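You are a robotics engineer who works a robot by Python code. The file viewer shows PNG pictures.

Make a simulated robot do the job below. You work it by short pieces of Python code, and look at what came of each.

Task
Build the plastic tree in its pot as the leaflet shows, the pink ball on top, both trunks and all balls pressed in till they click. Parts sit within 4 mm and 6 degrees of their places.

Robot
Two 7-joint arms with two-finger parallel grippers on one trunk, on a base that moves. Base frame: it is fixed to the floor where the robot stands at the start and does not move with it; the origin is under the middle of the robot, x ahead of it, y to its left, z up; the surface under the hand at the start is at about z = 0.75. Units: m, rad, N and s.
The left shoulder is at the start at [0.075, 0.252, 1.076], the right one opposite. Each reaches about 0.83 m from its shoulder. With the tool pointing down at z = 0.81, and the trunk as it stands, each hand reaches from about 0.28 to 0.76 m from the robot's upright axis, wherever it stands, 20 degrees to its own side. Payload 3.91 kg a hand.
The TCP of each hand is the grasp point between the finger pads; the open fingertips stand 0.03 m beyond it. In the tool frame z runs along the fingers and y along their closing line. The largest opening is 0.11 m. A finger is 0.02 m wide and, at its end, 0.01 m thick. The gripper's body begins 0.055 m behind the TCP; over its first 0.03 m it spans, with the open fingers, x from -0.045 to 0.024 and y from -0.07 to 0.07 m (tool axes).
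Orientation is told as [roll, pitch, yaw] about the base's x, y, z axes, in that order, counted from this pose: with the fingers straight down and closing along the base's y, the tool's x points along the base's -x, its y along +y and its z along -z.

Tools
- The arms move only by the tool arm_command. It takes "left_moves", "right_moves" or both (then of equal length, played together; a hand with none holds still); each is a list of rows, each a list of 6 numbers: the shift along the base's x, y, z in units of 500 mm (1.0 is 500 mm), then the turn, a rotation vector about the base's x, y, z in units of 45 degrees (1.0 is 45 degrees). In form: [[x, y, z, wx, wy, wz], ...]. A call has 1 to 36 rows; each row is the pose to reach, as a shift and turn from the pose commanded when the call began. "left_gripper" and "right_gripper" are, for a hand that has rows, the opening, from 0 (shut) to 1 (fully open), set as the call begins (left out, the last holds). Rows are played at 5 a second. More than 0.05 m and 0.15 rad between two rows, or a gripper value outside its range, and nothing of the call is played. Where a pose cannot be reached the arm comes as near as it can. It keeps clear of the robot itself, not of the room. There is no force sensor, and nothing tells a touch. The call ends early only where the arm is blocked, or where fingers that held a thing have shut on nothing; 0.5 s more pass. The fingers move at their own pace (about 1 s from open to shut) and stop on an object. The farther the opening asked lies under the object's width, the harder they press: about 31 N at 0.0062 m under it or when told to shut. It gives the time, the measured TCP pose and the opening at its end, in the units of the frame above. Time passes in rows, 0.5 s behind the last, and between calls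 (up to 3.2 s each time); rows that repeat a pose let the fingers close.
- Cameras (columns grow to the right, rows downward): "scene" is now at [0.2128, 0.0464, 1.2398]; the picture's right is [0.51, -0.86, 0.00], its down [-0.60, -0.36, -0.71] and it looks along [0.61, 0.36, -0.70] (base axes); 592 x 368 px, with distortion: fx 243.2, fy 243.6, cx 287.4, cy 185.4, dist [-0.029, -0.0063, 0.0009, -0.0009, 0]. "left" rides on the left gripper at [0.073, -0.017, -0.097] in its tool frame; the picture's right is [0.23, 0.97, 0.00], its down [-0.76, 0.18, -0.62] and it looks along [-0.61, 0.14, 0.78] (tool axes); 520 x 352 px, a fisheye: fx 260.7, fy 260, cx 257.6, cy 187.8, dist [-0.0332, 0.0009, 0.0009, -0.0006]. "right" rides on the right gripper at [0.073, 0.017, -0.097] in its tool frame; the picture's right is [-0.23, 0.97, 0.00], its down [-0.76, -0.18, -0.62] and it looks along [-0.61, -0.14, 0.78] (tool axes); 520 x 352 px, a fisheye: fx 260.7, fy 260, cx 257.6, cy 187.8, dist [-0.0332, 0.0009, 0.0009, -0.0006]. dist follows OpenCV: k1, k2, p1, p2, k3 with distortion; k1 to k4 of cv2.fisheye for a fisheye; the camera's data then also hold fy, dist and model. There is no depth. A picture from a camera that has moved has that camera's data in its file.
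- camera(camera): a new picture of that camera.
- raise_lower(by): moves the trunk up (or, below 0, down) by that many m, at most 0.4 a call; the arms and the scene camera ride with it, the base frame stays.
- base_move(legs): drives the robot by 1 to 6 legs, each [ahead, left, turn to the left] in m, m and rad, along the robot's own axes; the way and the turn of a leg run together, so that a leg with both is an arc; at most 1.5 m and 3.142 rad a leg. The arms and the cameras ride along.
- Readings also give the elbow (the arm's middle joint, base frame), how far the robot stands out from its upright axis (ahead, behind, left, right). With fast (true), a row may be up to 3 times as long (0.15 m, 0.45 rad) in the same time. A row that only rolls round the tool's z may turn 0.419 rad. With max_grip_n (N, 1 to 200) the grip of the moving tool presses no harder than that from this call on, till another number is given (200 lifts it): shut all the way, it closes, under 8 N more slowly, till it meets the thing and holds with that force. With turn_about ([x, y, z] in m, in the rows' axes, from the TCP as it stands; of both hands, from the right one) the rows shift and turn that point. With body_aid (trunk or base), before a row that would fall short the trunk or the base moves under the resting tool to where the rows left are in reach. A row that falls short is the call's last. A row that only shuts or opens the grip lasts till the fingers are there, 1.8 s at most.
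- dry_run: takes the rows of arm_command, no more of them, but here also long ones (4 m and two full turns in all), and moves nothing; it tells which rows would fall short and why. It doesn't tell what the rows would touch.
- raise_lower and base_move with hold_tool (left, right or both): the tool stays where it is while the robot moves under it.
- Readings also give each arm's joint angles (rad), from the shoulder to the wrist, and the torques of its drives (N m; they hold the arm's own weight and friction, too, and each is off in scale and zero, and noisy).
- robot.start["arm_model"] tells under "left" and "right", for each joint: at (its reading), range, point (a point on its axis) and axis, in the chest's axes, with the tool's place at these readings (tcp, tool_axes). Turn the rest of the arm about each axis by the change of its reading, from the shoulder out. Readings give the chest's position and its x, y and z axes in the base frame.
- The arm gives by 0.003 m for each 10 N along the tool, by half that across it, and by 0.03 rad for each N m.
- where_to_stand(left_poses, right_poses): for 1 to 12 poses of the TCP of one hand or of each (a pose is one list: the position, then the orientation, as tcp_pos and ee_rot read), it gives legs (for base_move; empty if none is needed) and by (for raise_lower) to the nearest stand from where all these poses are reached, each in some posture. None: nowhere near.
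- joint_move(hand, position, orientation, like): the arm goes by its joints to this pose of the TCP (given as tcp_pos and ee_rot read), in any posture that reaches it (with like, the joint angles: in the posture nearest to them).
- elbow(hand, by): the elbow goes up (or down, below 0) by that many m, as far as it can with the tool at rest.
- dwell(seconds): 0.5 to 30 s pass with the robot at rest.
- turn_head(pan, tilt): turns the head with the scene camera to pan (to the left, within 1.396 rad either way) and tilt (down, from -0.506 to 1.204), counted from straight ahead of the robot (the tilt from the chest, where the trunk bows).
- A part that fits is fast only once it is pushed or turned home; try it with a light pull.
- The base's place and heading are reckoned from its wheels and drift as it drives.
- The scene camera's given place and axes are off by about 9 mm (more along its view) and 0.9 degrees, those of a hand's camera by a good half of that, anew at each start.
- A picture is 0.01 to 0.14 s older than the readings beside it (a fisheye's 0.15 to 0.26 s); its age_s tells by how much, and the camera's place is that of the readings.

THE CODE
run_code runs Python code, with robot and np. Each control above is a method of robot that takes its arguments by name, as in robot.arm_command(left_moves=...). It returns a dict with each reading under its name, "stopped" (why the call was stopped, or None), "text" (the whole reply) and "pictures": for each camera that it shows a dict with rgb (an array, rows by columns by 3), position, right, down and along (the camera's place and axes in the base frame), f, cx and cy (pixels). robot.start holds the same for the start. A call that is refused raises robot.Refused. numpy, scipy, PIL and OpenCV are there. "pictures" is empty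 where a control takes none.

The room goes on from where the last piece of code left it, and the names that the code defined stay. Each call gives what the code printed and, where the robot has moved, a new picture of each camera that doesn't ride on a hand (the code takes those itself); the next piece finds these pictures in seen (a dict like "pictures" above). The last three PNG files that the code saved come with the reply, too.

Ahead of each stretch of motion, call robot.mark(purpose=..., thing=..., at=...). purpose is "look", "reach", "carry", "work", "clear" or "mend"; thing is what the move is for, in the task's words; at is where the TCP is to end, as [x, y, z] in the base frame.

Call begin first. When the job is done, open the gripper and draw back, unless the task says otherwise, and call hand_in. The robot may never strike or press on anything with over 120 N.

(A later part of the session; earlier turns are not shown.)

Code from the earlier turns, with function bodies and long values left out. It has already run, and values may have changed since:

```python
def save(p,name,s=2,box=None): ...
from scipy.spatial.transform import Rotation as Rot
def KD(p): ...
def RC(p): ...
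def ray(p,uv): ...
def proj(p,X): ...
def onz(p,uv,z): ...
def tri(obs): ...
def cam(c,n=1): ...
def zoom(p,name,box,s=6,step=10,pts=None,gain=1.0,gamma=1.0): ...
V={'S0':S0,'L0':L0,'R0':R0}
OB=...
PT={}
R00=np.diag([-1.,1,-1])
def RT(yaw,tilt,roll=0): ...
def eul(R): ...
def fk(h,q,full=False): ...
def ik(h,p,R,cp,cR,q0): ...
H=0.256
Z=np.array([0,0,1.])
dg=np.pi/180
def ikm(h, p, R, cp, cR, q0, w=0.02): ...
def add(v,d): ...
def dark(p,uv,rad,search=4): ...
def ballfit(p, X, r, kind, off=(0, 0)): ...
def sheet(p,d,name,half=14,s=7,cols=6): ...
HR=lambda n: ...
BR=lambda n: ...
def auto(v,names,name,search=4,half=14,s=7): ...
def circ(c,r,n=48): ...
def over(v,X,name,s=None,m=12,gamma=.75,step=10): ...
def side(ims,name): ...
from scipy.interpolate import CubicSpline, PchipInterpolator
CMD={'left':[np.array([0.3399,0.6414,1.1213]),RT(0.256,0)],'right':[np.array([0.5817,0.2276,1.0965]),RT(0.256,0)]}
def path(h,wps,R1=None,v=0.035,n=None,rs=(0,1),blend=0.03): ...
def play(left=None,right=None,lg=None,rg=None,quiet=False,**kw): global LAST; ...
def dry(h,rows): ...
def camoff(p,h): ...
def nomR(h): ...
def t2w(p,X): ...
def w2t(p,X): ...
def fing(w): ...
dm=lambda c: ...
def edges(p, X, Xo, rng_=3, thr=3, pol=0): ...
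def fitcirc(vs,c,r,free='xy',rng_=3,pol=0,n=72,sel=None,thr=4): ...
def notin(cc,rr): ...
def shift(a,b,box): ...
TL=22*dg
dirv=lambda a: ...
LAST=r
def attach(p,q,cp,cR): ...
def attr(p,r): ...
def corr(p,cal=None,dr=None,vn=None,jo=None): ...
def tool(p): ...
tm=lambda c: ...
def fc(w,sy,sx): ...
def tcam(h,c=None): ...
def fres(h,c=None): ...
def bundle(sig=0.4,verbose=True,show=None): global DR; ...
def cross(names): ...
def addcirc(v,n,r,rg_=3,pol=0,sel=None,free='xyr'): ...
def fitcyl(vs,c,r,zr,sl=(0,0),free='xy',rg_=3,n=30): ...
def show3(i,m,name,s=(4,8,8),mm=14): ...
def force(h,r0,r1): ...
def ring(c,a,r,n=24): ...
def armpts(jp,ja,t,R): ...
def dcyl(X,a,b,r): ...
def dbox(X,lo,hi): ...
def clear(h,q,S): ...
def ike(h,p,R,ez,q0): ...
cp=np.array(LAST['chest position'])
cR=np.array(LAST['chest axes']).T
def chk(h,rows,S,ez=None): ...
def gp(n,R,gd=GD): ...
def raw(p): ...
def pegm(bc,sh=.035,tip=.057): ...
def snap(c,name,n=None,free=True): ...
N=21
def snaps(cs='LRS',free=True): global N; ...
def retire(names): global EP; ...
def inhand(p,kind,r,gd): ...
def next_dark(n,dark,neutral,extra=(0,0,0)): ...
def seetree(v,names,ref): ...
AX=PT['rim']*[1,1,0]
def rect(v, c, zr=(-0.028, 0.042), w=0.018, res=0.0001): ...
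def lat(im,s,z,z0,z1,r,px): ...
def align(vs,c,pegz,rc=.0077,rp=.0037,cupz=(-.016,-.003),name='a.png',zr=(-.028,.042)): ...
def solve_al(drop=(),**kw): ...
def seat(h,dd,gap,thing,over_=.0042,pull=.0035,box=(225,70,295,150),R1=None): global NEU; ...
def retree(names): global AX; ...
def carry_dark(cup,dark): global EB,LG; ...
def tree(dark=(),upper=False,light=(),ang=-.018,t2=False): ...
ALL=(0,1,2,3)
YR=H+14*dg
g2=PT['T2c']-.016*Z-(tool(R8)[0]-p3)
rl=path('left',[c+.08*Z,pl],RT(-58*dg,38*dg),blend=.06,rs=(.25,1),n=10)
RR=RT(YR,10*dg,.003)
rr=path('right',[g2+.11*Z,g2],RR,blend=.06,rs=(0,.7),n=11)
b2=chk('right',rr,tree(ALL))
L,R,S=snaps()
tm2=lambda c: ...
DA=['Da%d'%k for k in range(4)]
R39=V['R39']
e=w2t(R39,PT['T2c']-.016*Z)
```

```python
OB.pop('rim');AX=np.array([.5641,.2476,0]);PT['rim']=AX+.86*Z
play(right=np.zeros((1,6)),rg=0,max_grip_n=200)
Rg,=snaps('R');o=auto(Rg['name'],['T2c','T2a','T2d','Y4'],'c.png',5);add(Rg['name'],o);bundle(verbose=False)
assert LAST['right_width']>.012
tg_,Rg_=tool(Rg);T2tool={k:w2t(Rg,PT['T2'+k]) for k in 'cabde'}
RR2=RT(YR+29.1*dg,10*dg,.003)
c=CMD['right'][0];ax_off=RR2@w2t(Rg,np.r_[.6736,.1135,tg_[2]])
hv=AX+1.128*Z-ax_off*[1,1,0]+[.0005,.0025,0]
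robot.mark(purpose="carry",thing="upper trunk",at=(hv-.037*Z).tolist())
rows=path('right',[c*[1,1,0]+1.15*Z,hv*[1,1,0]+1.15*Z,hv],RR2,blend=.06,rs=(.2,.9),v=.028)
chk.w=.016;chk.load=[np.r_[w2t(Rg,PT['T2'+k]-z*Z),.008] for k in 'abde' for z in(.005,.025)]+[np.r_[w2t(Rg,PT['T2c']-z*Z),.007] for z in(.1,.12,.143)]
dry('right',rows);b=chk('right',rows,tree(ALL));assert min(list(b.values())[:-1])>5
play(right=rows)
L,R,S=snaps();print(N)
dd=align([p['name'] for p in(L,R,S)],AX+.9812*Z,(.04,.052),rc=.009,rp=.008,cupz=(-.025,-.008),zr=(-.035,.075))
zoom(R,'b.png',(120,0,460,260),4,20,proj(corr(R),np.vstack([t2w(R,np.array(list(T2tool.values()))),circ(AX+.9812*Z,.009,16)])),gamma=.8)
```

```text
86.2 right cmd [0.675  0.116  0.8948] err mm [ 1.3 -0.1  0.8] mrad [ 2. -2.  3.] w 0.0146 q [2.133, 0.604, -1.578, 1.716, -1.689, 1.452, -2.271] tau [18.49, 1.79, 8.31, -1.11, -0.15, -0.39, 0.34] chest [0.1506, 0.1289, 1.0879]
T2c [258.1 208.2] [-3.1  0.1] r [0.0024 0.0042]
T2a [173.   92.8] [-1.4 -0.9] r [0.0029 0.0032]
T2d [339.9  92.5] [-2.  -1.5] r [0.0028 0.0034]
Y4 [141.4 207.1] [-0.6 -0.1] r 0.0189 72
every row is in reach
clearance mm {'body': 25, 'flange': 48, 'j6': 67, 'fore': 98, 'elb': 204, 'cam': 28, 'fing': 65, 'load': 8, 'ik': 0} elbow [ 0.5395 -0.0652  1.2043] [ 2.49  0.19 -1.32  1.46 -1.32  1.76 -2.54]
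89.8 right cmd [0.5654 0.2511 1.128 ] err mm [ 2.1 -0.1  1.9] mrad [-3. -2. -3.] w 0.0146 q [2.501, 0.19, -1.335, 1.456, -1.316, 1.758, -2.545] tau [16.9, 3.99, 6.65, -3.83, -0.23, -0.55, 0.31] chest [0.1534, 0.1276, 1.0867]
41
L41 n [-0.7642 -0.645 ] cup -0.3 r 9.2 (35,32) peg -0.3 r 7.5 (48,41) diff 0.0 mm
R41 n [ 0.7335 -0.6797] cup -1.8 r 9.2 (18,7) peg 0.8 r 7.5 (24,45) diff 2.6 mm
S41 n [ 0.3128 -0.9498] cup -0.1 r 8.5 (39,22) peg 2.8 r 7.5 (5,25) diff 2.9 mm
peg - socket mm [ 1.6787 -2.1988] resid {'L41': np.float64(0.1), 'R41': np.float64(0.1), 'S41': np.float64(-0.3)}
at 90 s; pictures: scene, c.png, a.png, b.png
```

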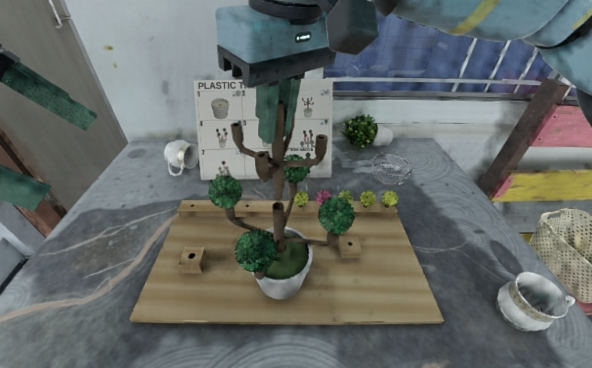

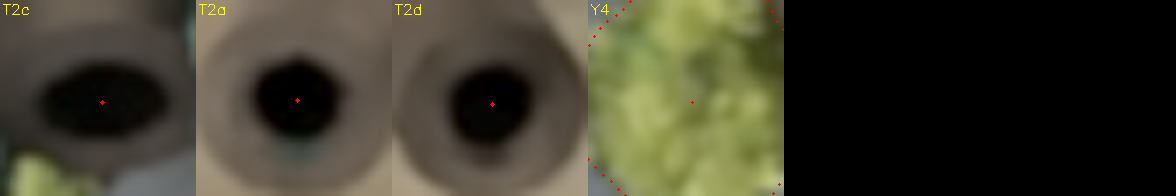

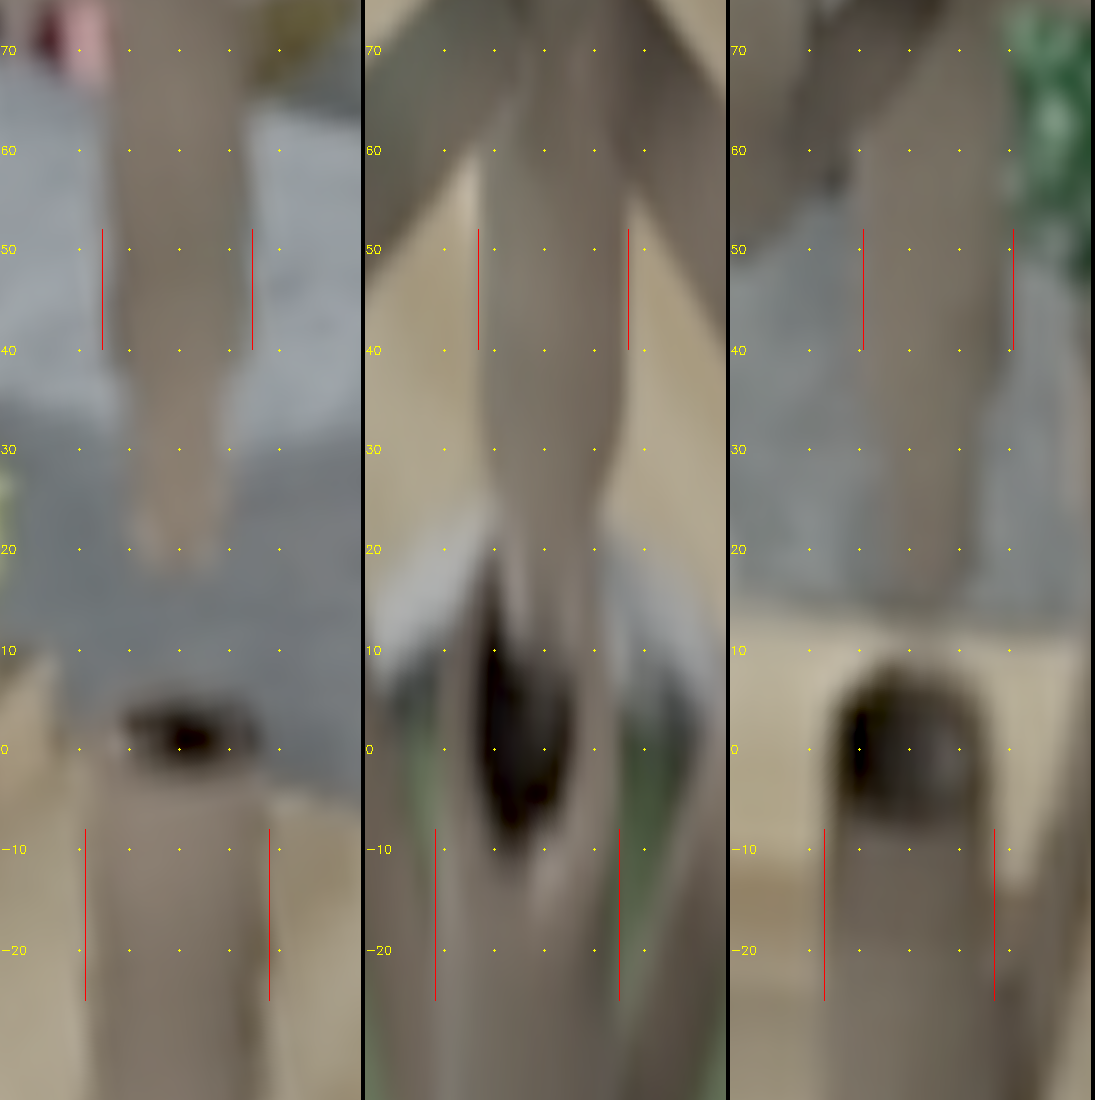

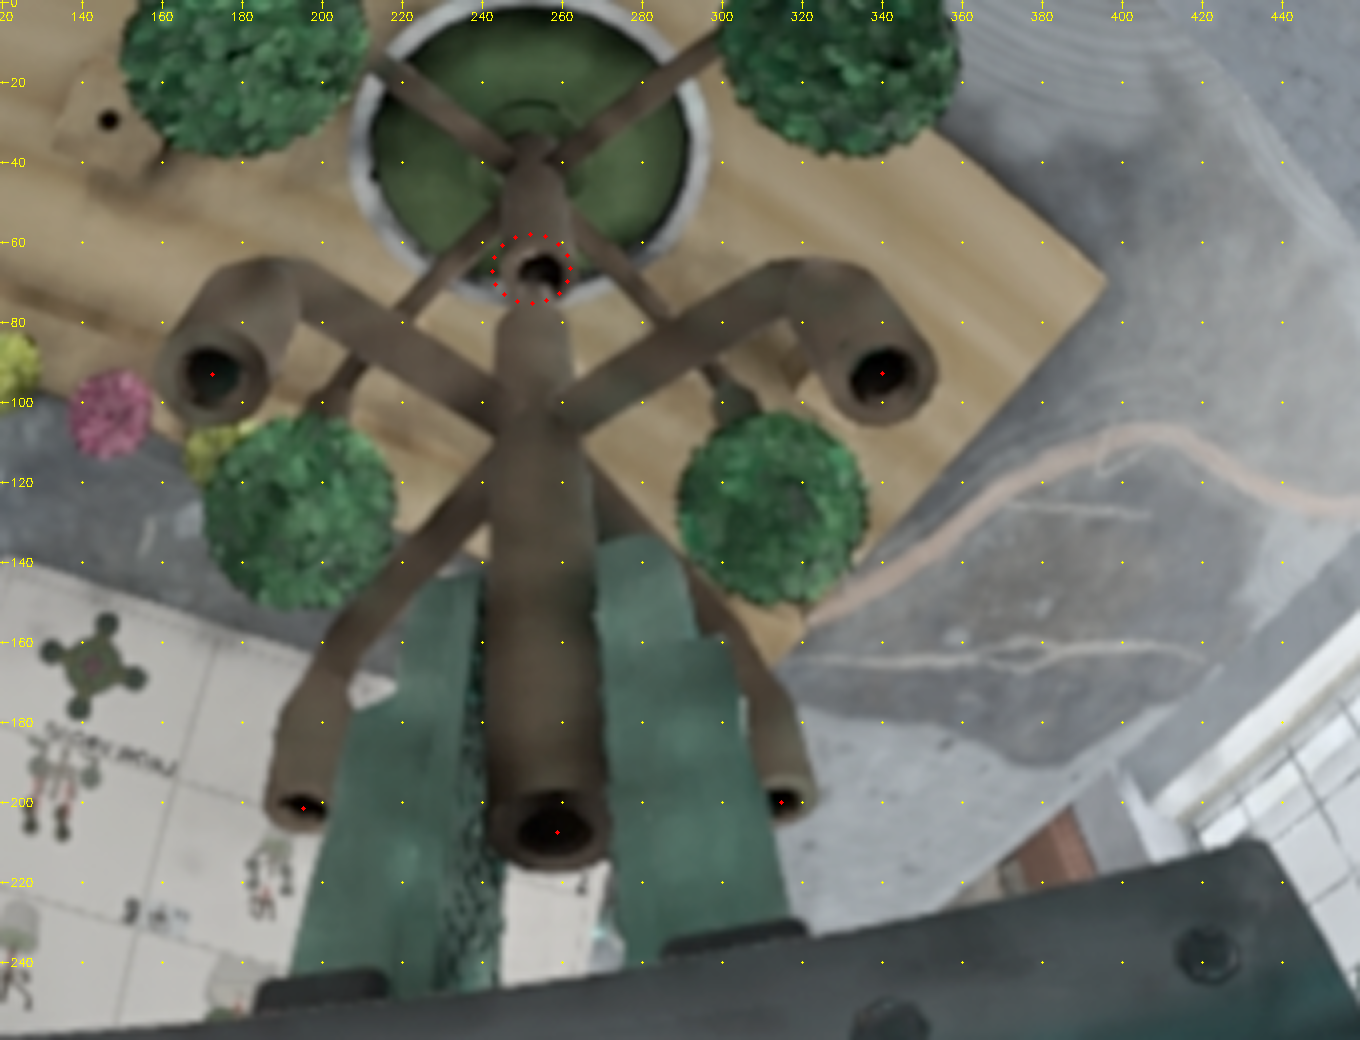

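```python
add('R41',auto('R41',['Da0','Da1','PK'],None));add('R41',{'B2':(396.5,70.5)})
add('L41',auto('L41',DA,None));add('S41',auto('S41',['Da1','Da2','Da3','Y4','PK'],None))
bundle(show=DA)
R41=V['R41']
for k in 'cabde':PT['U'+k]=t2w(R41,T2tool[k])
cu=cross(['Ua','Ub','Ud','Ue']);cd=cross(DA);print(cu,cd,PT['Uc']);axv=tool(R41)[1]@Rg_.T@Z;print(axv)
da=cd[2]-cu[2];assert abs(da)<2
R1=Rot.from_rotvec(da*dg*Z).as_matrix()@CMD['right'][1]
seat('right',np.array([.0017,-.0022,0]),.0385,"upper trunk",over_=.0062,pull=.003,box=(220,45,290,125),R1=R1)
L,S=snaps('LS')
align([L['name'],S['name']],AX+.9812*Z,(.005,.015),rc=.009,rp=.0075,cupz=(-.025,-.008),zr=(-.035,.045),name='b.png')
```

```text
Da0 [195.  127.5] [2.6 0.9] r 0.0261 72
Da1 [312.9 126.3] [1.4 0.9] r 0.0253 72
PK [147.2 103.2] [ 1.  -0.1] r 0.0202 72
Da0 [304.  136.2] [0.1 0.7] r 0.0254 72
Da1 [317.9  95.3] [0.1 1. ] r 0.026 72
Da2 [222.1  83.8] [0.  1.1] r 0.0258 72
Da3 [231.5 126.8] [-0.2  0.8] r 0.0251 72
Da1 [224.8 191.1] [-0.1 -0.5] r 0.0255 72
Da2 [255.8 249.9] [-0.2 -0.3] r 0.0261 62
Da3 [335.7 214.4] [-0.  -0.5] r 0.0257 72
Y4 [389.5 198.2] [0.1 0.2] r 0.0202 72
PK [322.4 196.8] [-0.2 -0.5] r 0.0196 72
scene [ 0.0081 -0.0013 -0.0059  0.0063  0.0195  0.0181] 0.0
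left [ 0.0014 -0.0015 -0.0018  0.006   0.0037 -0.0067] [-0.5 -1.2  1.8  2.2  4.1  2.9  2.7]
right [ 0.0002  0.0005  0.0004  0.0108 -0.0036  0.0004] [-1.8  2.9 -0.1 -0.8  1.1  1.7 -0.7]
L41 [ 0.  -0.6 -0.2  0.4  0.1  0. ]
R41 [-1.  -0.4  0.1 -0.2 -1.1 -0.3]
S41 [ 0.   0.2  0.2 -0.2  0.1 -0.2]
Da0 [0.6518 0.246  0.9878] S39(-0.5,0.3) L39(0.2,0.3) R41(-0.2,-0.2) L41(-0.0,0.0)
Da1 [0.5666 0.3359 0.9884] S39(0.1,-0.2) L39(0.1,-0.1) R41(0.1,-0.1) L41(-0.0,-0.1) S41(0.0,0.0)
Da2 [0.4766 0.2499 0.9885] S39(0.1,-0.1) L39(-0.1,-0.0) L41(-0.0,-0.1) S41(-0.0,-0.1)
Da3 [0.5623 0.1598 0.988 ] S39(0.0,0.0) L39(-0.1,0.1) L41(0.1,0.0) S41(-0.1,0.1)
(array([0.5661, 0.2466, 1.1082]), array([0.0539, 0.0544, 0.0536, 0.0535]), np.float64(-1.7389565785581202)) (array([0.5643, 0.2479, 0.9882]), array([0.0875, 0.088 , 0.0877, 0.0881]), np.float64(-1.3344032434012065)) [0.5657 0.246  1.1437]
[-0.0025  0.0019  1.    ]
91.9 right cmd [0.5637 0.2533 1.0833] err mm [ 1.4 -2.2  7.8] mrad [ 1. -5. -2.] w 0.0146 q [2.452, 0.211, -1.381, 1.538, -1.349, 1.688, -2.519] tau [10.57, 1.64, 2.9, -1.52, 0.86, -0.55, 0.34] chest [0.1521, 0.1295, 1.0874]
press [ 4.2 -1.5 13.9] 0.007800000000000029
92.8 right cmd [0.5637 0.2533 1.0941] err mm [ 1.9  0.3 -1.2] mrad [-1. -5. -2.] w 0.0146 q [2.456, 0.208, -1.381, 1.534, -1.347, 1.693, -2.517] tau [20.81, 3.97, 9.44, -3.41, -0.02, -0.99, 0.43] chest [0.1529, 0.1291, 1.0864]
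pull [ 2.4 -0.9 -8. ]
neutral 1.092 descent 0.03599999999999981
L44 n [-0.7645 -0.6446] cup -0.9 r 9.0 (32,24) peg -0.5 r 7.0 (8,11) diff 0.4 mm
S44 n [ 0.3135 -0.9496] cup 1.4 r 9.5 (20,21) peg -0.6 r 7.6 (48,34) diff -2.0 mm
peg - socket mm [-1.7985  1.5124] resid {'L44': np.float64(-0.0), 'S44': np.float64(-0.0)}
at 93 s; pictures: scene, a.png, b.png
```

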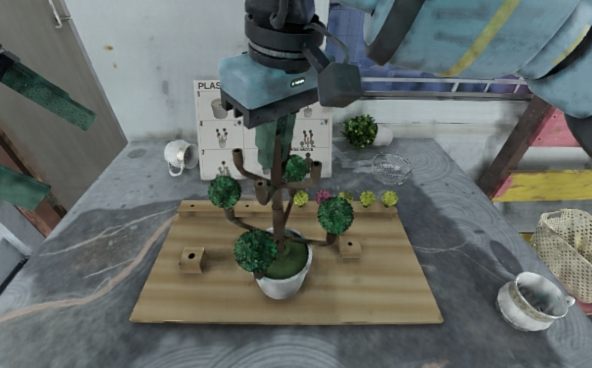

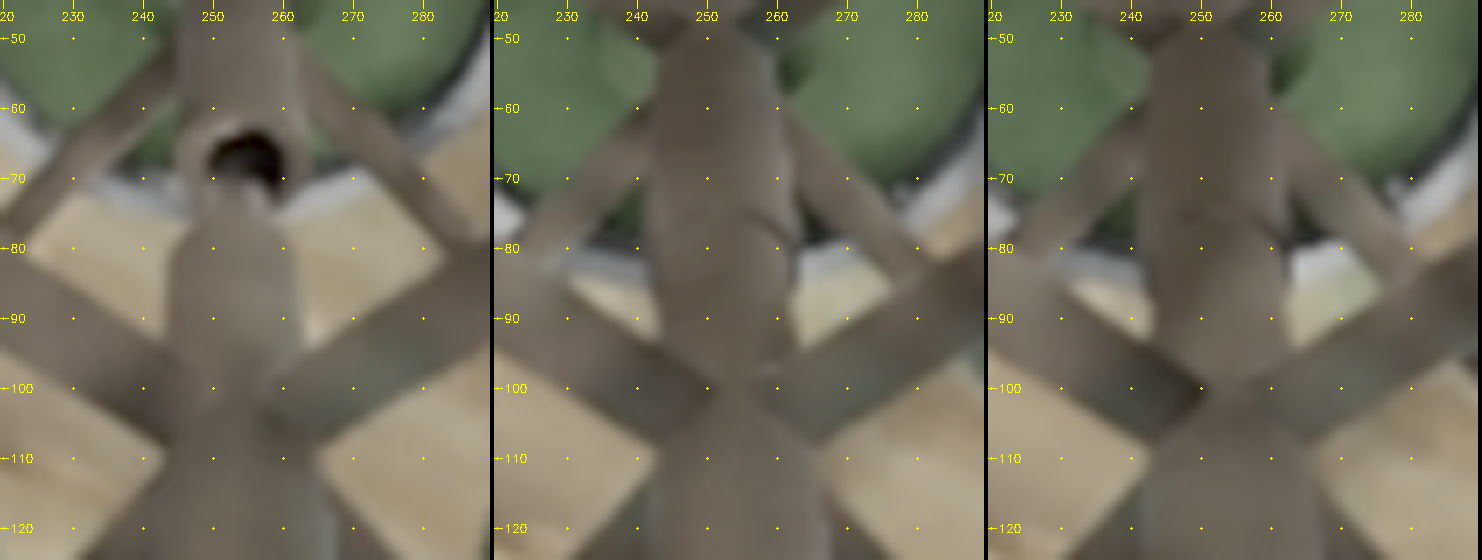

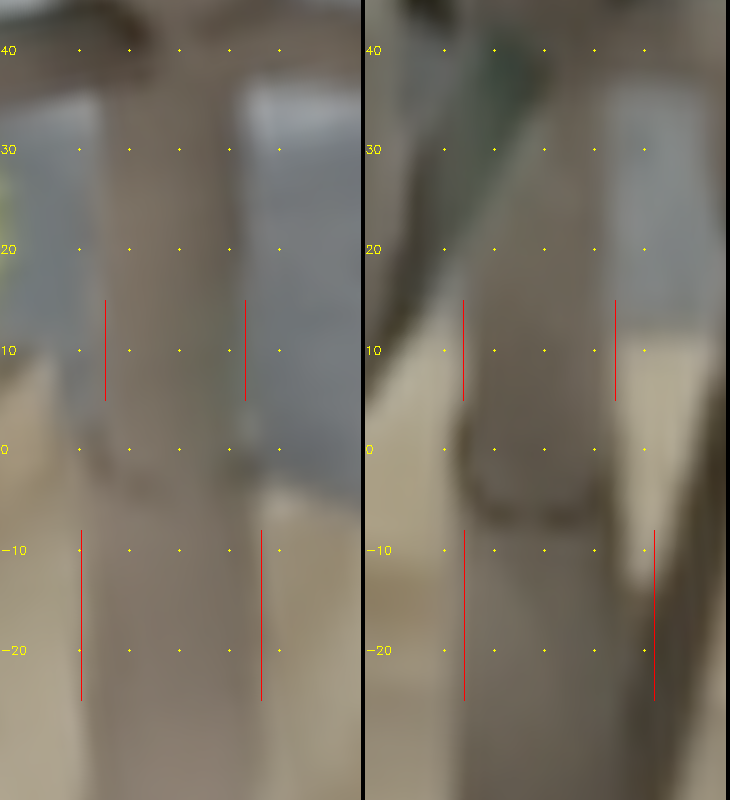

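```python
R43=V['R43'];add('R43',auto('R43',['Da0','Da1','PK'],None));bundle(verbose=False)
for k in 'cabde':PT['U'+k]=t2w(R43,T2tool[k])
cu=cross(['Ua','Ub','Ud','Ue']);print(cu,PT['Uc'])
ANG=-1.33*dg
for k in range(4):PT['U%d'%k]=AX+.0538*dirv(ANG+k*np.pi/2)+1.0705*Z
def tree(dark=ALL,upper=True,light=(),ang=None):
    S=[];ang=ANG
    for k in range(4):
        d=dirv(ang+k*np.pi/2)
        S+=[[*(AX+.0877*d+z*Z),.008] for z in(.925,.935,.945,.955)]+[[*(AX+.05*d+.912*Z),.006]]
        if k in dark:S.append([*(AX+.0877*d+.988*Z),.026])
        if upper:S+=[[*(AX+.054*d+z*Z),.007] for z in(1.044,1.054,1.064)]
        if k in light:S.append([*(AX+.054*d+1.10*Z),.0205])
    S+=[[*(AX+z*Z),.008] for z in np.arange(1.099,.88,-.012)]
    S+=[[*X,.006] for X in circ(AX+.856*Z,.056,24)]
    return np.array(S)
RY=RT(H+36*dg,TL,.001);GY=.015;RO=np.array([0,.0026,-.0008])
RACK=['Y1','PK','Y2','Y3','Y4']
def obst(light,skip): return np.vstack([tree(light=light)]+[[*PT[n],.0205] for n in RACK if n!=skip])
sv=CMD['right'][0].copy();CMD['right'][0][2]=1.0905
c=CMD['right'][0].copy();g=PT['Y1']-GY*RY[:,2]+RO
via=g-.05*RY[:,1]-.02*dirv(H+36*dg)
wp=[c+.085*Z,via*[1,1,0]+1.14*Z,via*[1,1,0]+.93*Z,g+.05*Z,g]
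chk.w=.054;chk.load=None
rows=path('right',wp,RY,blend=.06,rs=(.12,.6),n=45);chk('right',rows,obst((),'Y1'))
rows=path('right',wp,RY,blend=.06,rs=(.12,.6),v=.028);dry('right',rows);print(len(rows))
CMD['right'][0]=sv
```

```text
Da0 [185.2 149. ] [-0.6  3.2] r 0.0252 72
Da1 [317.8 147.3] [0.3 2.3] r 0.0245 60
PK [138.3 113.1] [-0.7  1.5] r 0.0199 72
(array([0.5649, 0.2496, 1.0716]), array([0.0539, 0.0544, 0.0536, 0.0535]), np.float64(-1.3184672612851793)) [0.5645 0.2491 1.1071]
clearance mm {'body': 12, 'flange': 19, 'j6': 14, 'fore': 35, 'elb': 95, 'cam': 46, 'fing': 2, 'ik': -204} elbow [ 0.5647 -0.0718  1.0487] [ 2.05  0.23 -1.69  1.12 -1.69  1.05 -2.84]
right hand would fall short: row 10, 11, 12 (row 10: joint 7 at its end (1 is at the shoulder); short by 0.035 m and 0.035 rad; another posture of the arm reaches the last pose; with body_aid the robot looks for a place from which the rows are in reach)
22
at 93 s; pictures: scene
```

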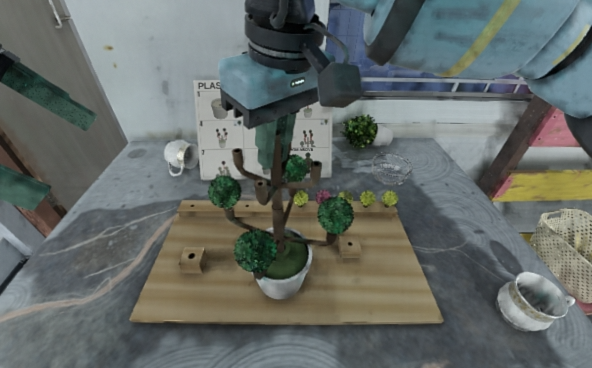

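```python
def path2(h,wps,oris,v=.03,n=None,blend=.06):
    # as path, with an orientation at each waypoint
    base=path(h,wps,v=v,n=n,blend=blend);fine=path(h,wps,n=300,blend=blend);p0,R0_=CMD[h]
    F=p0+fine[:,:3]*.5;Lf=np.r_[0,np.cumsum(np.linalg.norm(np.diff(F,axis=0),axis=1))]
    sw=np.r_[0,[Lf[np.linalg.norm(F-w,axis=1).argmin()] for w in wps[:-1]],Lf[-1]]
    E=PchipInterpolator(sw,np.array([eul(R0_)]+[eul(R) for R in oris]))
    s=np.interp(np.arange(1,len(base)+1)/len(base),np.arange(1,301)/300,Lf)
    base[:,3:]=[Rot.from_matrix(Rot.from_euler('xyz',e).as_matrix()@R00@R0_.T).as_rotvec()/(np.pi/4) for e in E(s)]
    return base
def chk2(rows,S,w,load=None):
    h='right';q=np.array(LAST[h+'_joint angles']);p0,R0_=CMD[h];best={};S=S.copy();S[:,:3]+=RO;q7=0
    for i,r_ in enumerate(rows):
        p=p0+r_[:3]*.5;R=Rot.from_rotvec(r_[3:]*np.pi/4).as_matrix()@R0_
        q,e=ik(h,p,R,cp,cR,q);d,el=clear(h,q,S);q7=min(q7,q[6])
        Xt=(S[:,:3]-p)@R;Xt[:,1]=abs(Xt[:,1]);d['fing']=int(1e3*(np.minimum(dbox(Xt,[-.01,w/2,-.055],[.01,w/2+.015,.004]),dbox(Xt,[-.01,w/2,0],[.01,w/2+.01,.03]))-S[:,3]).min())
        if load is not None: d['load']=int(1e3*min((np.linalg.norm(S[:,:3]-(p+R@l[:3]),axis=1)-S[:,3]-l[3]).min() for l in load))
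        d['ik']=-int(e*1e4)
        for k,v in d.items():best[k]=min(best.get(k,(999,0)),(v,i))
    print('clearance mm',best,'elbow',el,np.round(q,2),round(q7,2));return {k:v[0] for k,v in best.items()}
TY=15*dg;RY=RT(H+36*dg,TY,.001);RP=RT(H+25*dg,TY,.001);RM=RT(H+20*dg,TY,.001);GB=np.array([.0015,0,.017])
sv=CMD['right'][0].copy();CMD['right'][0][2]=1.0905
c=CMD['right'][0].copy();g=PT['Y1']-RY@GB+RO
VIA=np.array([.765,.165,0])
wp=[c+.08*Z,np.array([.70,.15,1.13]),VIA+.93*Z,g+.045*Z,g];oris=[CMD['right'][1],RP,RT(H+30*dg,TY),RY,RY]
chk2(path2('right',wp,oris,n=50),obst((),'Y1'),.05)
rows=path2('right',wp,oris);dry('right',rows);print(len(rows))
CMD['right'][0]=sv
```

```text
clearance mm {'body': (13, 40), 'flange': (25, 49), 'j6': (22, 45), 'fore': (36, 48), 'elb': (72, 49), 'cam': (39, 41), 'fing': (4, 48), 'ik': (0, 0)} elbow [ 0.5596 -0.0418  1.0459] [ 2.03  0.14 -1.63  0.95 -1.65  1.2  -2.94] -2.94
every row is in reach
19
at 93 s; pictures: scene
```

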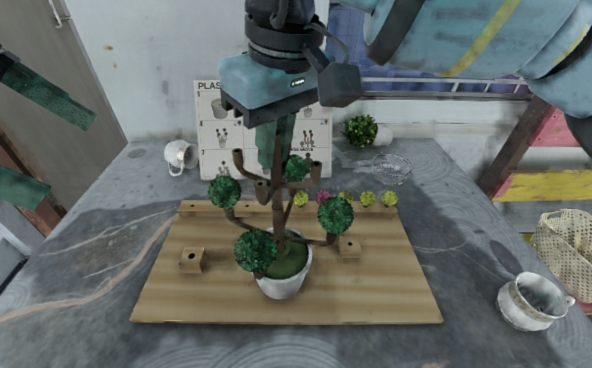

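```python
TY=17*dg;RY=RT(H+35*dg,TY,.001);RP=RT(H+25*dg,TY,.001);RV=RT(H+29*dg,TY,.001)
c=CMD['right'][0].copy();c[2]=1.0905
robot.mark(purpose="clear",thing="upper trunk",at=(c+.07*Z).tolist())
play(right=path('right',[c],n=1),rg=.051)
g=PT['Y1']-RY@GB+RO
wp=[c+.08*Z,np.array([.70,.15,1.13]),VIA+.92*Z,g+.045*Z];oris=[CMD['right'][1],RP,RV,RY]
b=chk2(path2('right',wp,oris,n=50),obst((),'Y1'),.051);assert min(list(b.values())[:-1])>8 and b['ik']>-5
robot.mark(purpose="reach",thing="light green ball",at=g.tolist())
play(right=path2('right',wp,oris))
L,R,S=snaps();print(N)
add(R['name'],auto(R['name'],['Y1','PK','Y2'],'c.png',half=45,s=3));bundle(show=['Y1','PK','Y2'])
print(tool(R)[0]-CMD['right'][0],eul(tool(R)[1])-eul(RY),t2w(R,GB)-PT['Y1'])
zoom(R,'a.png',(0,0,520,352),3,50,proj(corr(R),np.array([PT[n] for n in RACK])));zoom(L,'b.png',(180,0,400,240),4,20)
```

```text
93.5 right cmd [0.5637 0.2533 1.0905] err mm [1.6 0.2 1.6] mrad [ 5.  0. -3.] w 0.0509 q [2.45, 0.215, -1.377, 1.543, -1.347, 1.684, -2.513] tau [16.92, 3.78, 7.42, -3.32, -0.07, -0.34, 0.32] chest [0.1525, 0.1292, 1.0865]
clearance mm {'body': (10, 45), 'flange': (27, 48), 'j6': (31, 49), 'fore': (51, 48), 'elb': (90, 49), 'cam': (33, 48), 'fing': (9, 0), 'ik': (0, 0)} elbow [ 0.5631 -0.0544  1.0624] [ 2.08  0.18 -1.56  1.03 -1.68  1.26 -2.89] -2.89
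97.6 right cmd [0.762  0.2502 0.873 ] err mm [ 1.2 -0.4  0.8] mrad [-4. -2. -0.] w 0.0509 q [2.073, 0.171, -1.559, 1.016, -1.682, 1.265, -2.897] tau [21.99, 2.45, 7.12, -0.41, -0.13, -0.6, 0.32] chest [0.1525, 0.1291, 1.0867]
45
Y1 [255.4 112.1] [2.4 0. ] r 0.0192 72
PK [165.7  92.1] [ 0.6 -0.4] r 0.0202 72
Y2 [83.  77.6] [ 0.6 -0.7] r 0.0194 72
scene [ 0.0081 -0.0014 -0.0059  0.0063  0.019   0.0184] 0.0
left [ 0.0014 -0.0015 -0.0019  0.0061  0.0038 -0.0064] [-0.3 -1.1  1.9  2.1  4.2  2.8  2.6]
right [ 0.0002  0.0005  0.0004  0.0108 -0.0031  0.0005] [-2.3  3.   0.2 -1.   1.   1.4 -0.8]
S41 [-0.1  0.1  0.1 -0.2  0.1 -0.2]
R43 [ 0.1 -1.9  0.3  1.   0.3  0.7]
R45 [-0.6 -0.1  0.5  0.  -0.2 -0.2]
Y1 [0.7638 0.2504 0.8125] S15(-0.2,-0.2) L12(0.1,0.4) L13(-0.3,-0.0) L14(-0.2,0.0) L24(0.3,-0.1) R39(0.6,-0.1) R45(-0.5,-0.1)
Y2 [0.7933 0.1391 0.812 ] S0(0.0,-0.2) R0(-0.5,0.0) R2(0.3,-0.1) L8(-0.1,0.1) R8(0.2,-0.2) R45(-0.0,0.1)
PK [0.7782 0.195  0.8139] R24(-0.2,0.1) R28(-0.1,0.1) R34(-0.1,-0.2) R41(-0.0,0.0) S41(0.3,0.4) R43(0.2,-0.1) R45(0.4,0.1)
[ 0.0002 -0.0034  0.0003] [-0.0003  0.007  -0.0023] [ 0.0007 -0.001   0.0441]
at 98 s; pictures: scene, c.png, a.png, b.png
```

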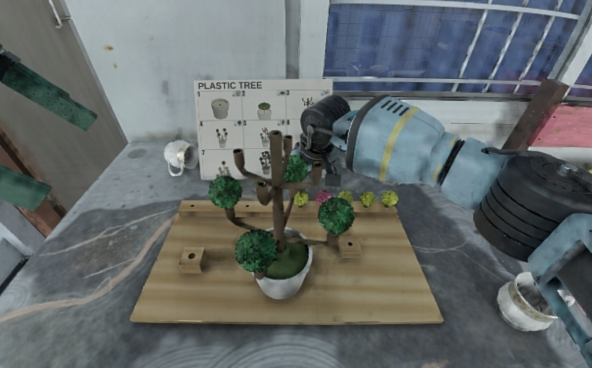

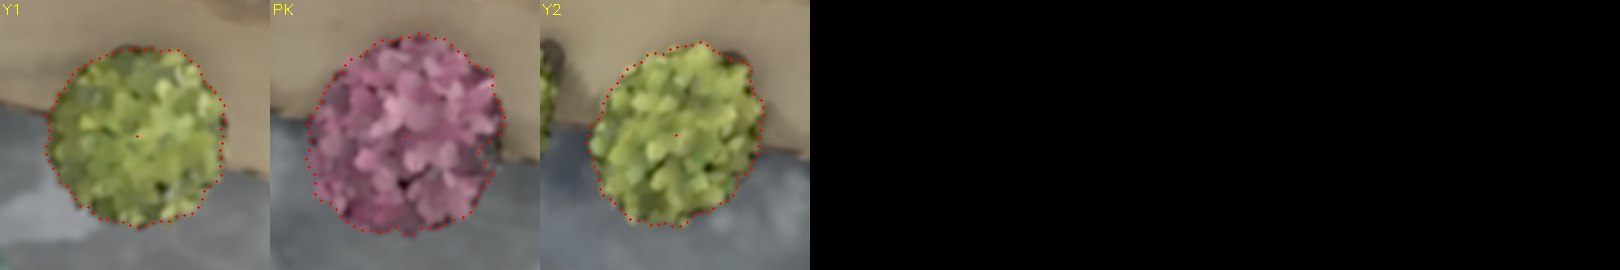

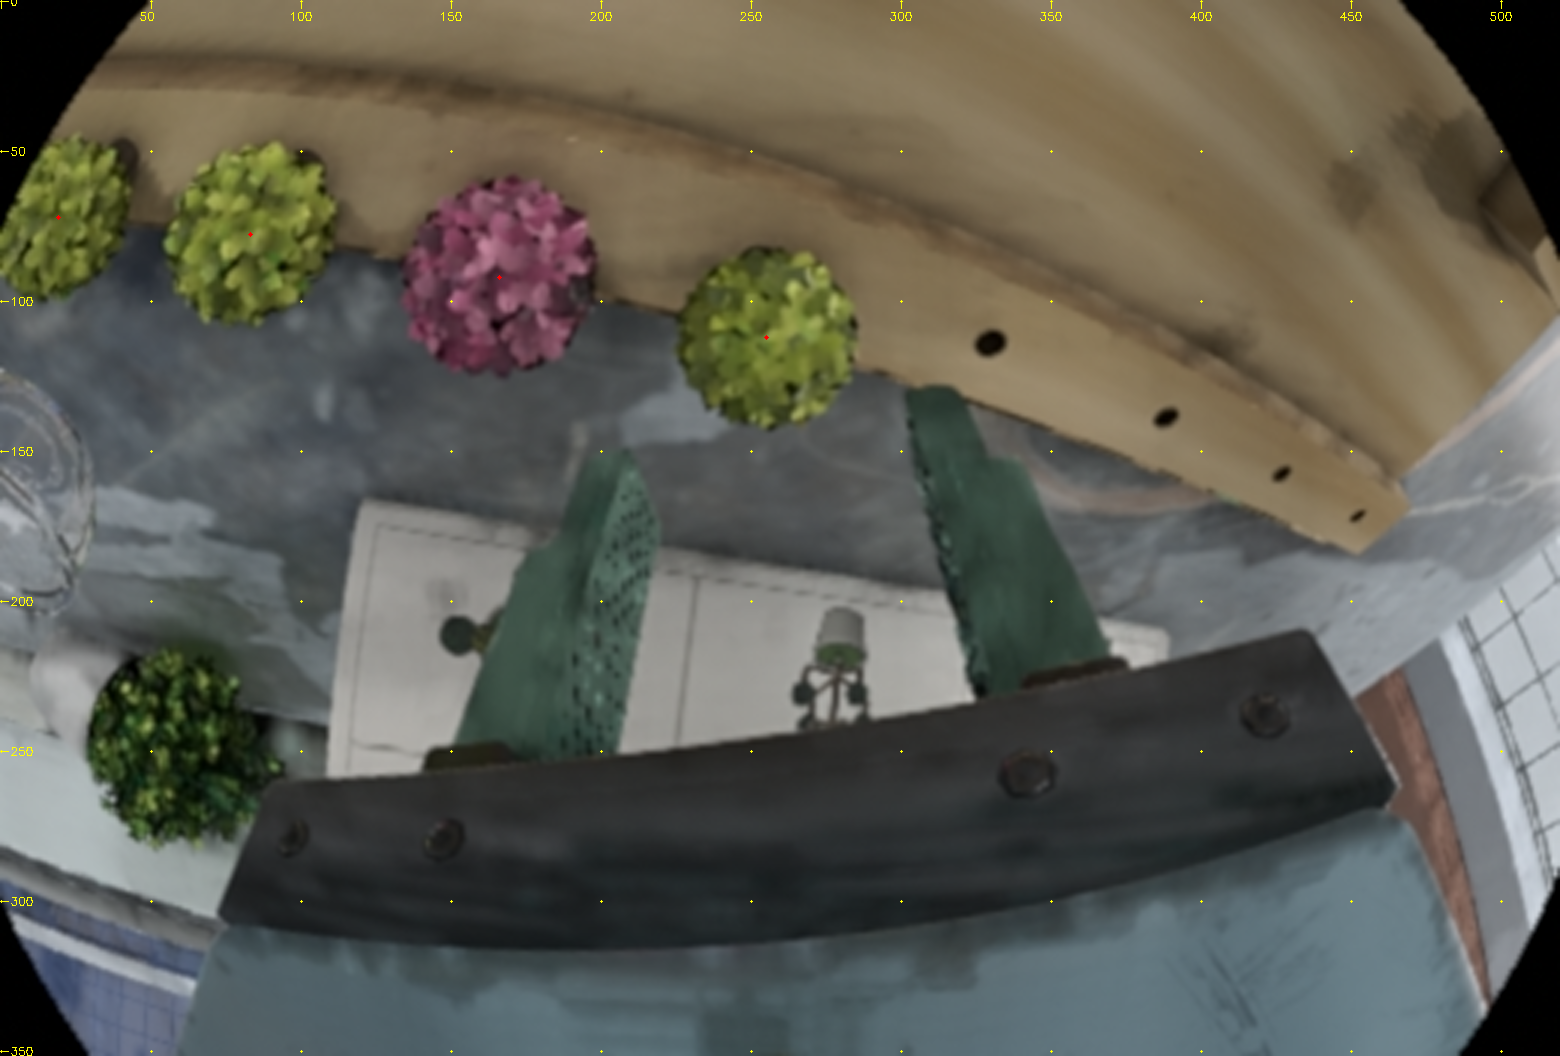

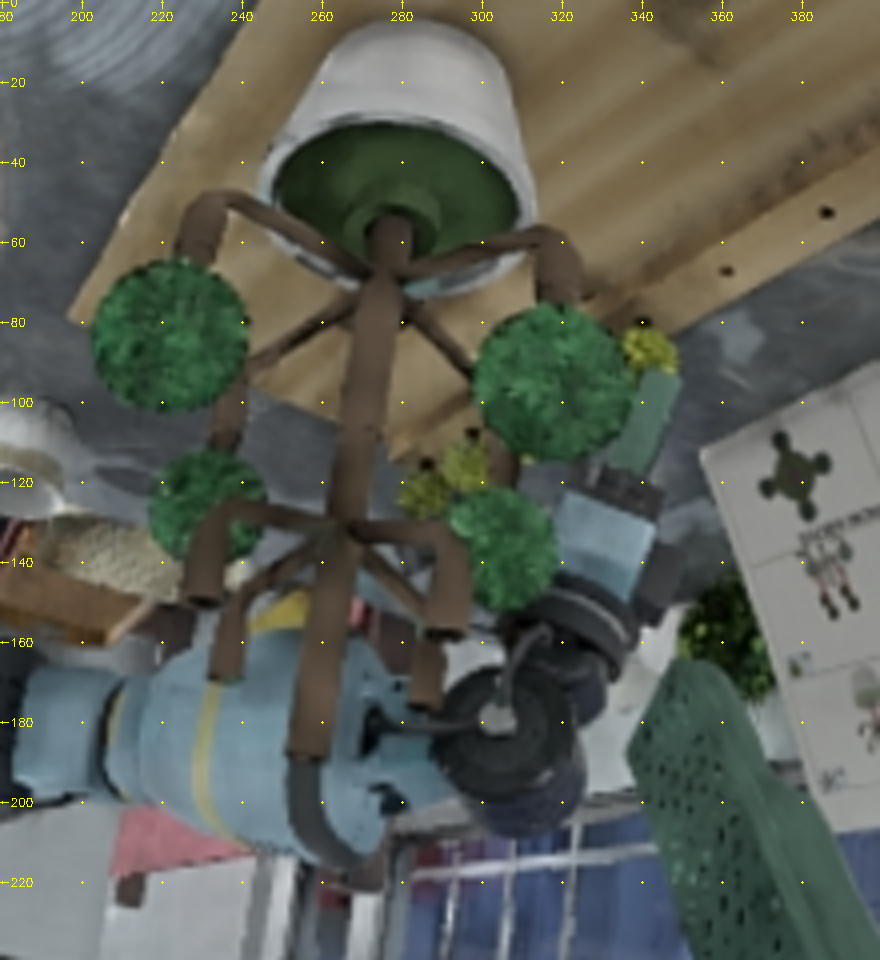

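```python
d=t2w(R,GB)-PT['Y1']
play(right=path('right',[CMD['right'][0]-d+[-.0002,.0002,0]],n=3))
L,R,S=snaps();e,c_=inhand(R,'Y',.0194,.017);print(e,c_)
zoom(R,'a.png',(100,20,400,260),3,20,np.vstack([ballfit.E,proj(corr(R),t2w(R,fing(.051)))]),gamma=.8)
v=S['name'];add(v,auto(v,['U1','U2','U3','Uc','Da1','Da3','Y4'],'b.png',3))
bundle(verbose=False)
for n in ('U1','U2','U3','Uc'):print(n,onz(corr(S),OB[n][v],1.107 if n=='Uc' else 1.0716),PT[n])
```

```text
98.5 right cmd [0.7611 0.2514 0.8289] err mm [0.6 0.2 1.2] mrad [-4. -2. -2.] w 0.0509 q [2.009, 0.159, -1.585, 0.995, -1.717, 1.199, -2.896] tau [22.25, 1.65, 6.2, -0.05, -0.06, -0.55, 0.3] chest [0.1525, 0.1291, 1.0867]
[ 0.0002 -0.001   0.0217] [256.2363 161.0297]
U1 [236.8 150.7] [-1.  -0.8] r [0.0022 0.0049]
U2 [260.6 183.9] [-0.4  0.1] r [0.002  0.0034]
U3 [317.5 164.5] [ 0.7 -0.1] r [0.0016 0.004 ]
Uc [275.9 132.7] [2.1 0.6] r [0.002  0.0038]
Da1 [224.7 191.7] [-0.1  0.2] r 0.0253 72
Da3 [335.4 214.5] [-0.1 -0.3] r 0.0257 72
Y4 [389.6 196.2] [ 0.4 -1.9] r 0.0251 23
U1 [0.5645 0.3022 1.0716] [0.5653 0.3014 1.0705]
U2 [0.5084 0.2485 1.0716] [0.5103 0.2488 1.0705]
U3 [0.5609 0.1927 1.0716] [0.5629 0.1938 1.0705]
Uc [0.563  0.2458 1.107 ] [0.5645 0.2491 1.1071]
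at 99 s; pictures: scene, a.png, b.png
```

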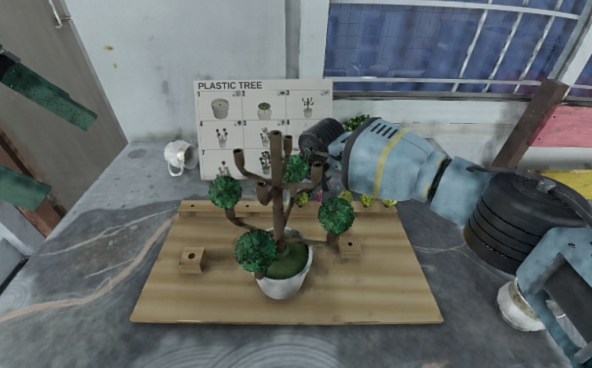

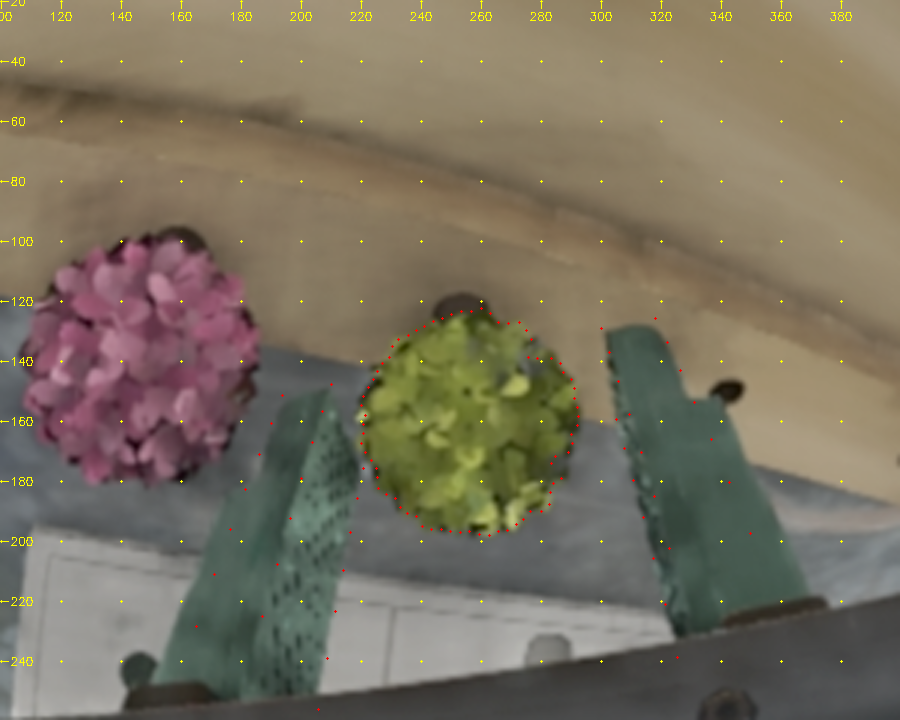

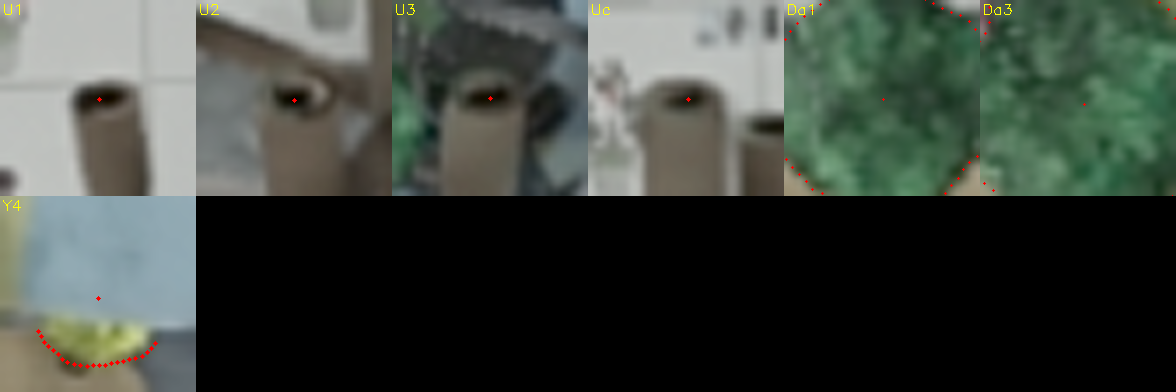

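```python
OB['Y4'].pop(v)
AU=np.array([.5630,.2472,0])
for k in range(4):PT['U%d'%k]=AU+.0538*dirv(ANG+k*np.pi/2)+1.0716*Z
PT['Uc']=AU+1.107*Z
RO=np.array([-.0007,.0038,0])
def loadY(R): return [np.r_[GB,.0205],np.r_[GB+R.T@(-.027*Z),.006],np.r_[GB+R.T@(-.037*Z),.003],np.r_[GB+R.T@(-.046*Z),.003]]
def hover(cup,hc=.057): return PT[cup]+hc*Z-RP@GB+[-.001,.0045,0]
c=CMD['right'][0].copy();hv=hover('U0')
wp=[c+.06*Z,np.array([.778,.185,.935]),np.array([.705,.16,1.13]),hv+[.01,-.012,.035],hv];oris=[RY,RV,RT(H+22*dg,TY),RP,RP]
b=chk2(path2('right',wp,oris,n=60)[:-5],obst((),'Y1'),.039,loadY(RY));rows=path2('right',wp,oris);t_=dry('right',rows)
assert min(list(b.values())[:-1])>4 and 'every row' in t_
play(right=np.zeros((1,6)),rg=0);assert LAST['right_width']>.03
RACK.remove('Y1')
robot.mark(purpose="carry",thing="light green ball",at=(hv-.028*Z).tolist())
play(right=rows)
L,R,S=snaps();print(N)
dd=align([p['name'] for p in(L,R,S)],PT['U0'],(.014,.022),rc=.0065,rp=.003)
zoom(R,'b.png',(100,0,400,260),3,20,gamma=.8)
```

```text
clearance mm {'body': (9, 11), 'flange': (23, 0), 'j6': (20, 0), 'fore': (36, 0), 'elb': (79, 0), 'cam': (35, 10), 'fing': (5, 0), 'load': (15, 0), 'ik': (0, 0)} elbow [ 0.5466 -0.0563  1.1816] [ 2.4   0.16 -1.14  1.37 -1.6   1.88 -2.35] -2.89
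every row is in reach
99.5 right cmd [0.7611 0.2514 0.8289] err mm [1.  0.4 1.3] mrad [-3. -4. -1.] w 0.0365 q [2.009, 0.157, -1.585, 0.993, -1.719, 1.197, -2.896] tau [21.37, 2.19, 6.39, -0.65, -0.04, -0.52, 0.32] chest [0.1525, 0.1291, 1.0867]
103.2 right cmd [0.6131 0.2482 1.1453] err mm [-0.8 -0.4  1.9] mrad [-4.  2. -2.] w 0.0365 q [2.536, 0.204, -1.37, 1.386, -1.422, 1.707, -2.342] tau [18.18, 3.98, 7.31, -3.25, -0.2, -0.55, 0.32] chest [0.1525, 0.1291, 1.0866]
47
L47 n [-0.6918 -0.7221] cup -2.0 r 6.2 (79,10) peg -5.0 r 3.4 (13,40) diff -3.0 mm
R47 n [ 0.4721 -0.8815] cup -0.5 r 6.7 (10,6) peg -3.7 r 2.9 (22,35) diff -3.2 mm
S47 n [ 0.2573 -0.9663] cup -0.2 r 6.2 (65,107) peg -2.3 r 2.6 (84,111) diff -2.1 mm
peg - socket mm [0.3377 3.4418] resid {'L47': np.float64(0.3), 'R47': np.float64(0.3), 'S47': np.float64(-1.1)}
at 103 s; pictures: scene, a.png, b.png
```

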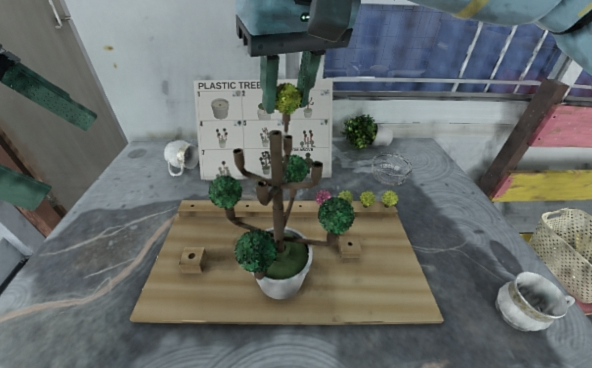

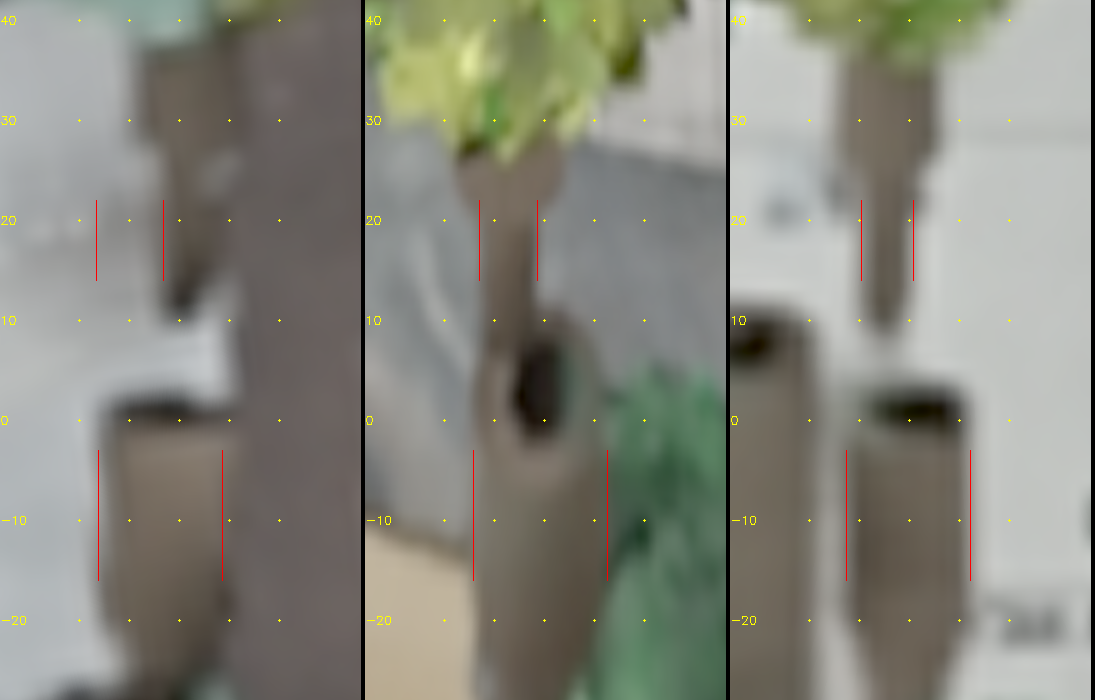

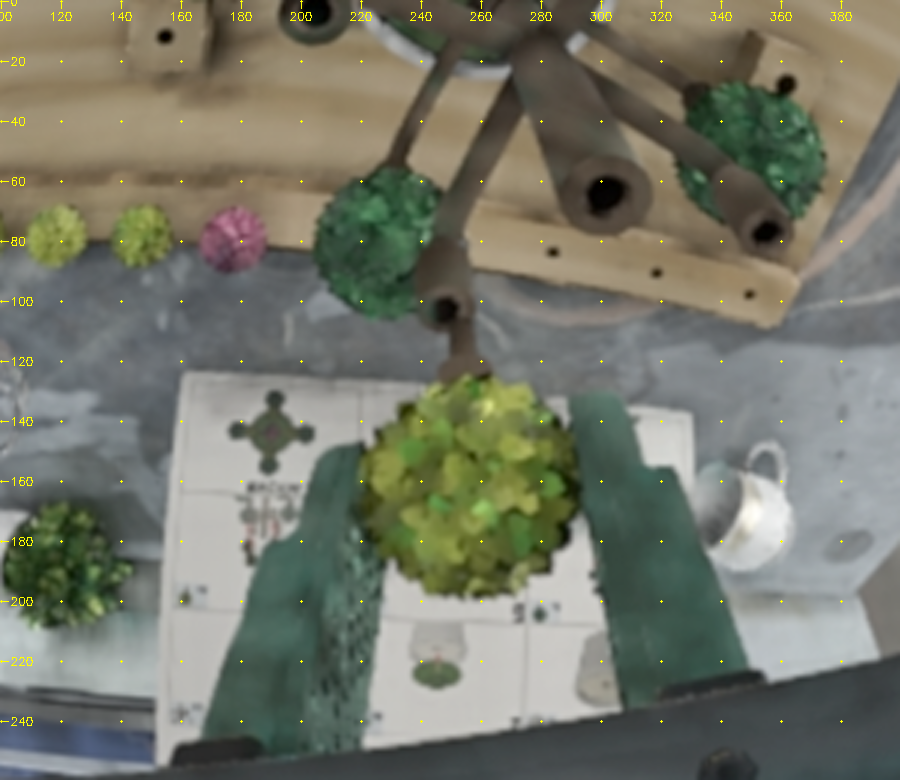

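```python
dd=solve_al(L=2.2)
seat('right',dd,.0275,"light green ball",over_=.0045,pull=.002,box=(222,80,292,160))
L,S=snaps('LS');align([L['name'],S['name']],PT['U0'],(.003,.008),rc=.0063,rp=.005,name='b.png',zr=(-.025,.03))
```

```text
peg - socket mm [-4.4726  1.1745] resid {'L47': np.float64(0.0), 'R47': np.float64(0.1), 'S47': np.float64(-0.2)}
105.3 right cmd [0.6175 0.247  1.1133] err mm [-0.   0.3  3.8] mrad [ 1. -5. -1.] w 0.0365 q [2.487, 0.232, -1.391, 1.447, -1.461, 1.665, -2.321] tau [12.81, 3.08, 3.79, -2.1, 0.09, 0.03, 0.33] chest [0.1525, 0.1294, 1.0871]
press [-0.4  0.7 11. ] 0.0038042697201339237
106.0 right cmd [0.6175 0.247  1.1191] err mm [ 0.8 -0.6 -1.4] mrad [-1. -3. -1.] w 0.0365 q [2.489, 0.23, -1.391, 1.443, -1.459, 1.669, -2.325] tau [18.84, 3.99, 7.65, -4.18, -0.43, -0.37, 0.28] chest [0.1527, 0.1285, 1.0868]
pull [-1.   1.1 -1.6]
neutral 1.1174 descent 0.027895730279866138
L50 n [-0.6916 -0.7223] cup -2.4 r 6.5 (65,17) peg -1.4 r 5.5 (84,21) diff 1.0 mm
S50 n [ 0.2573 -0.9663] cup 0.7 r 6.4 (48,86) peg 0.5 r 5.4 (55,101) diff -0.2 mm
peg - socket mm [-1.3005 -0.1393] resid {'L50': np.float64(0.0), 'S50': np.float64(0.0)}
at 106 s; pictures: scene, a.png, b.png
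```

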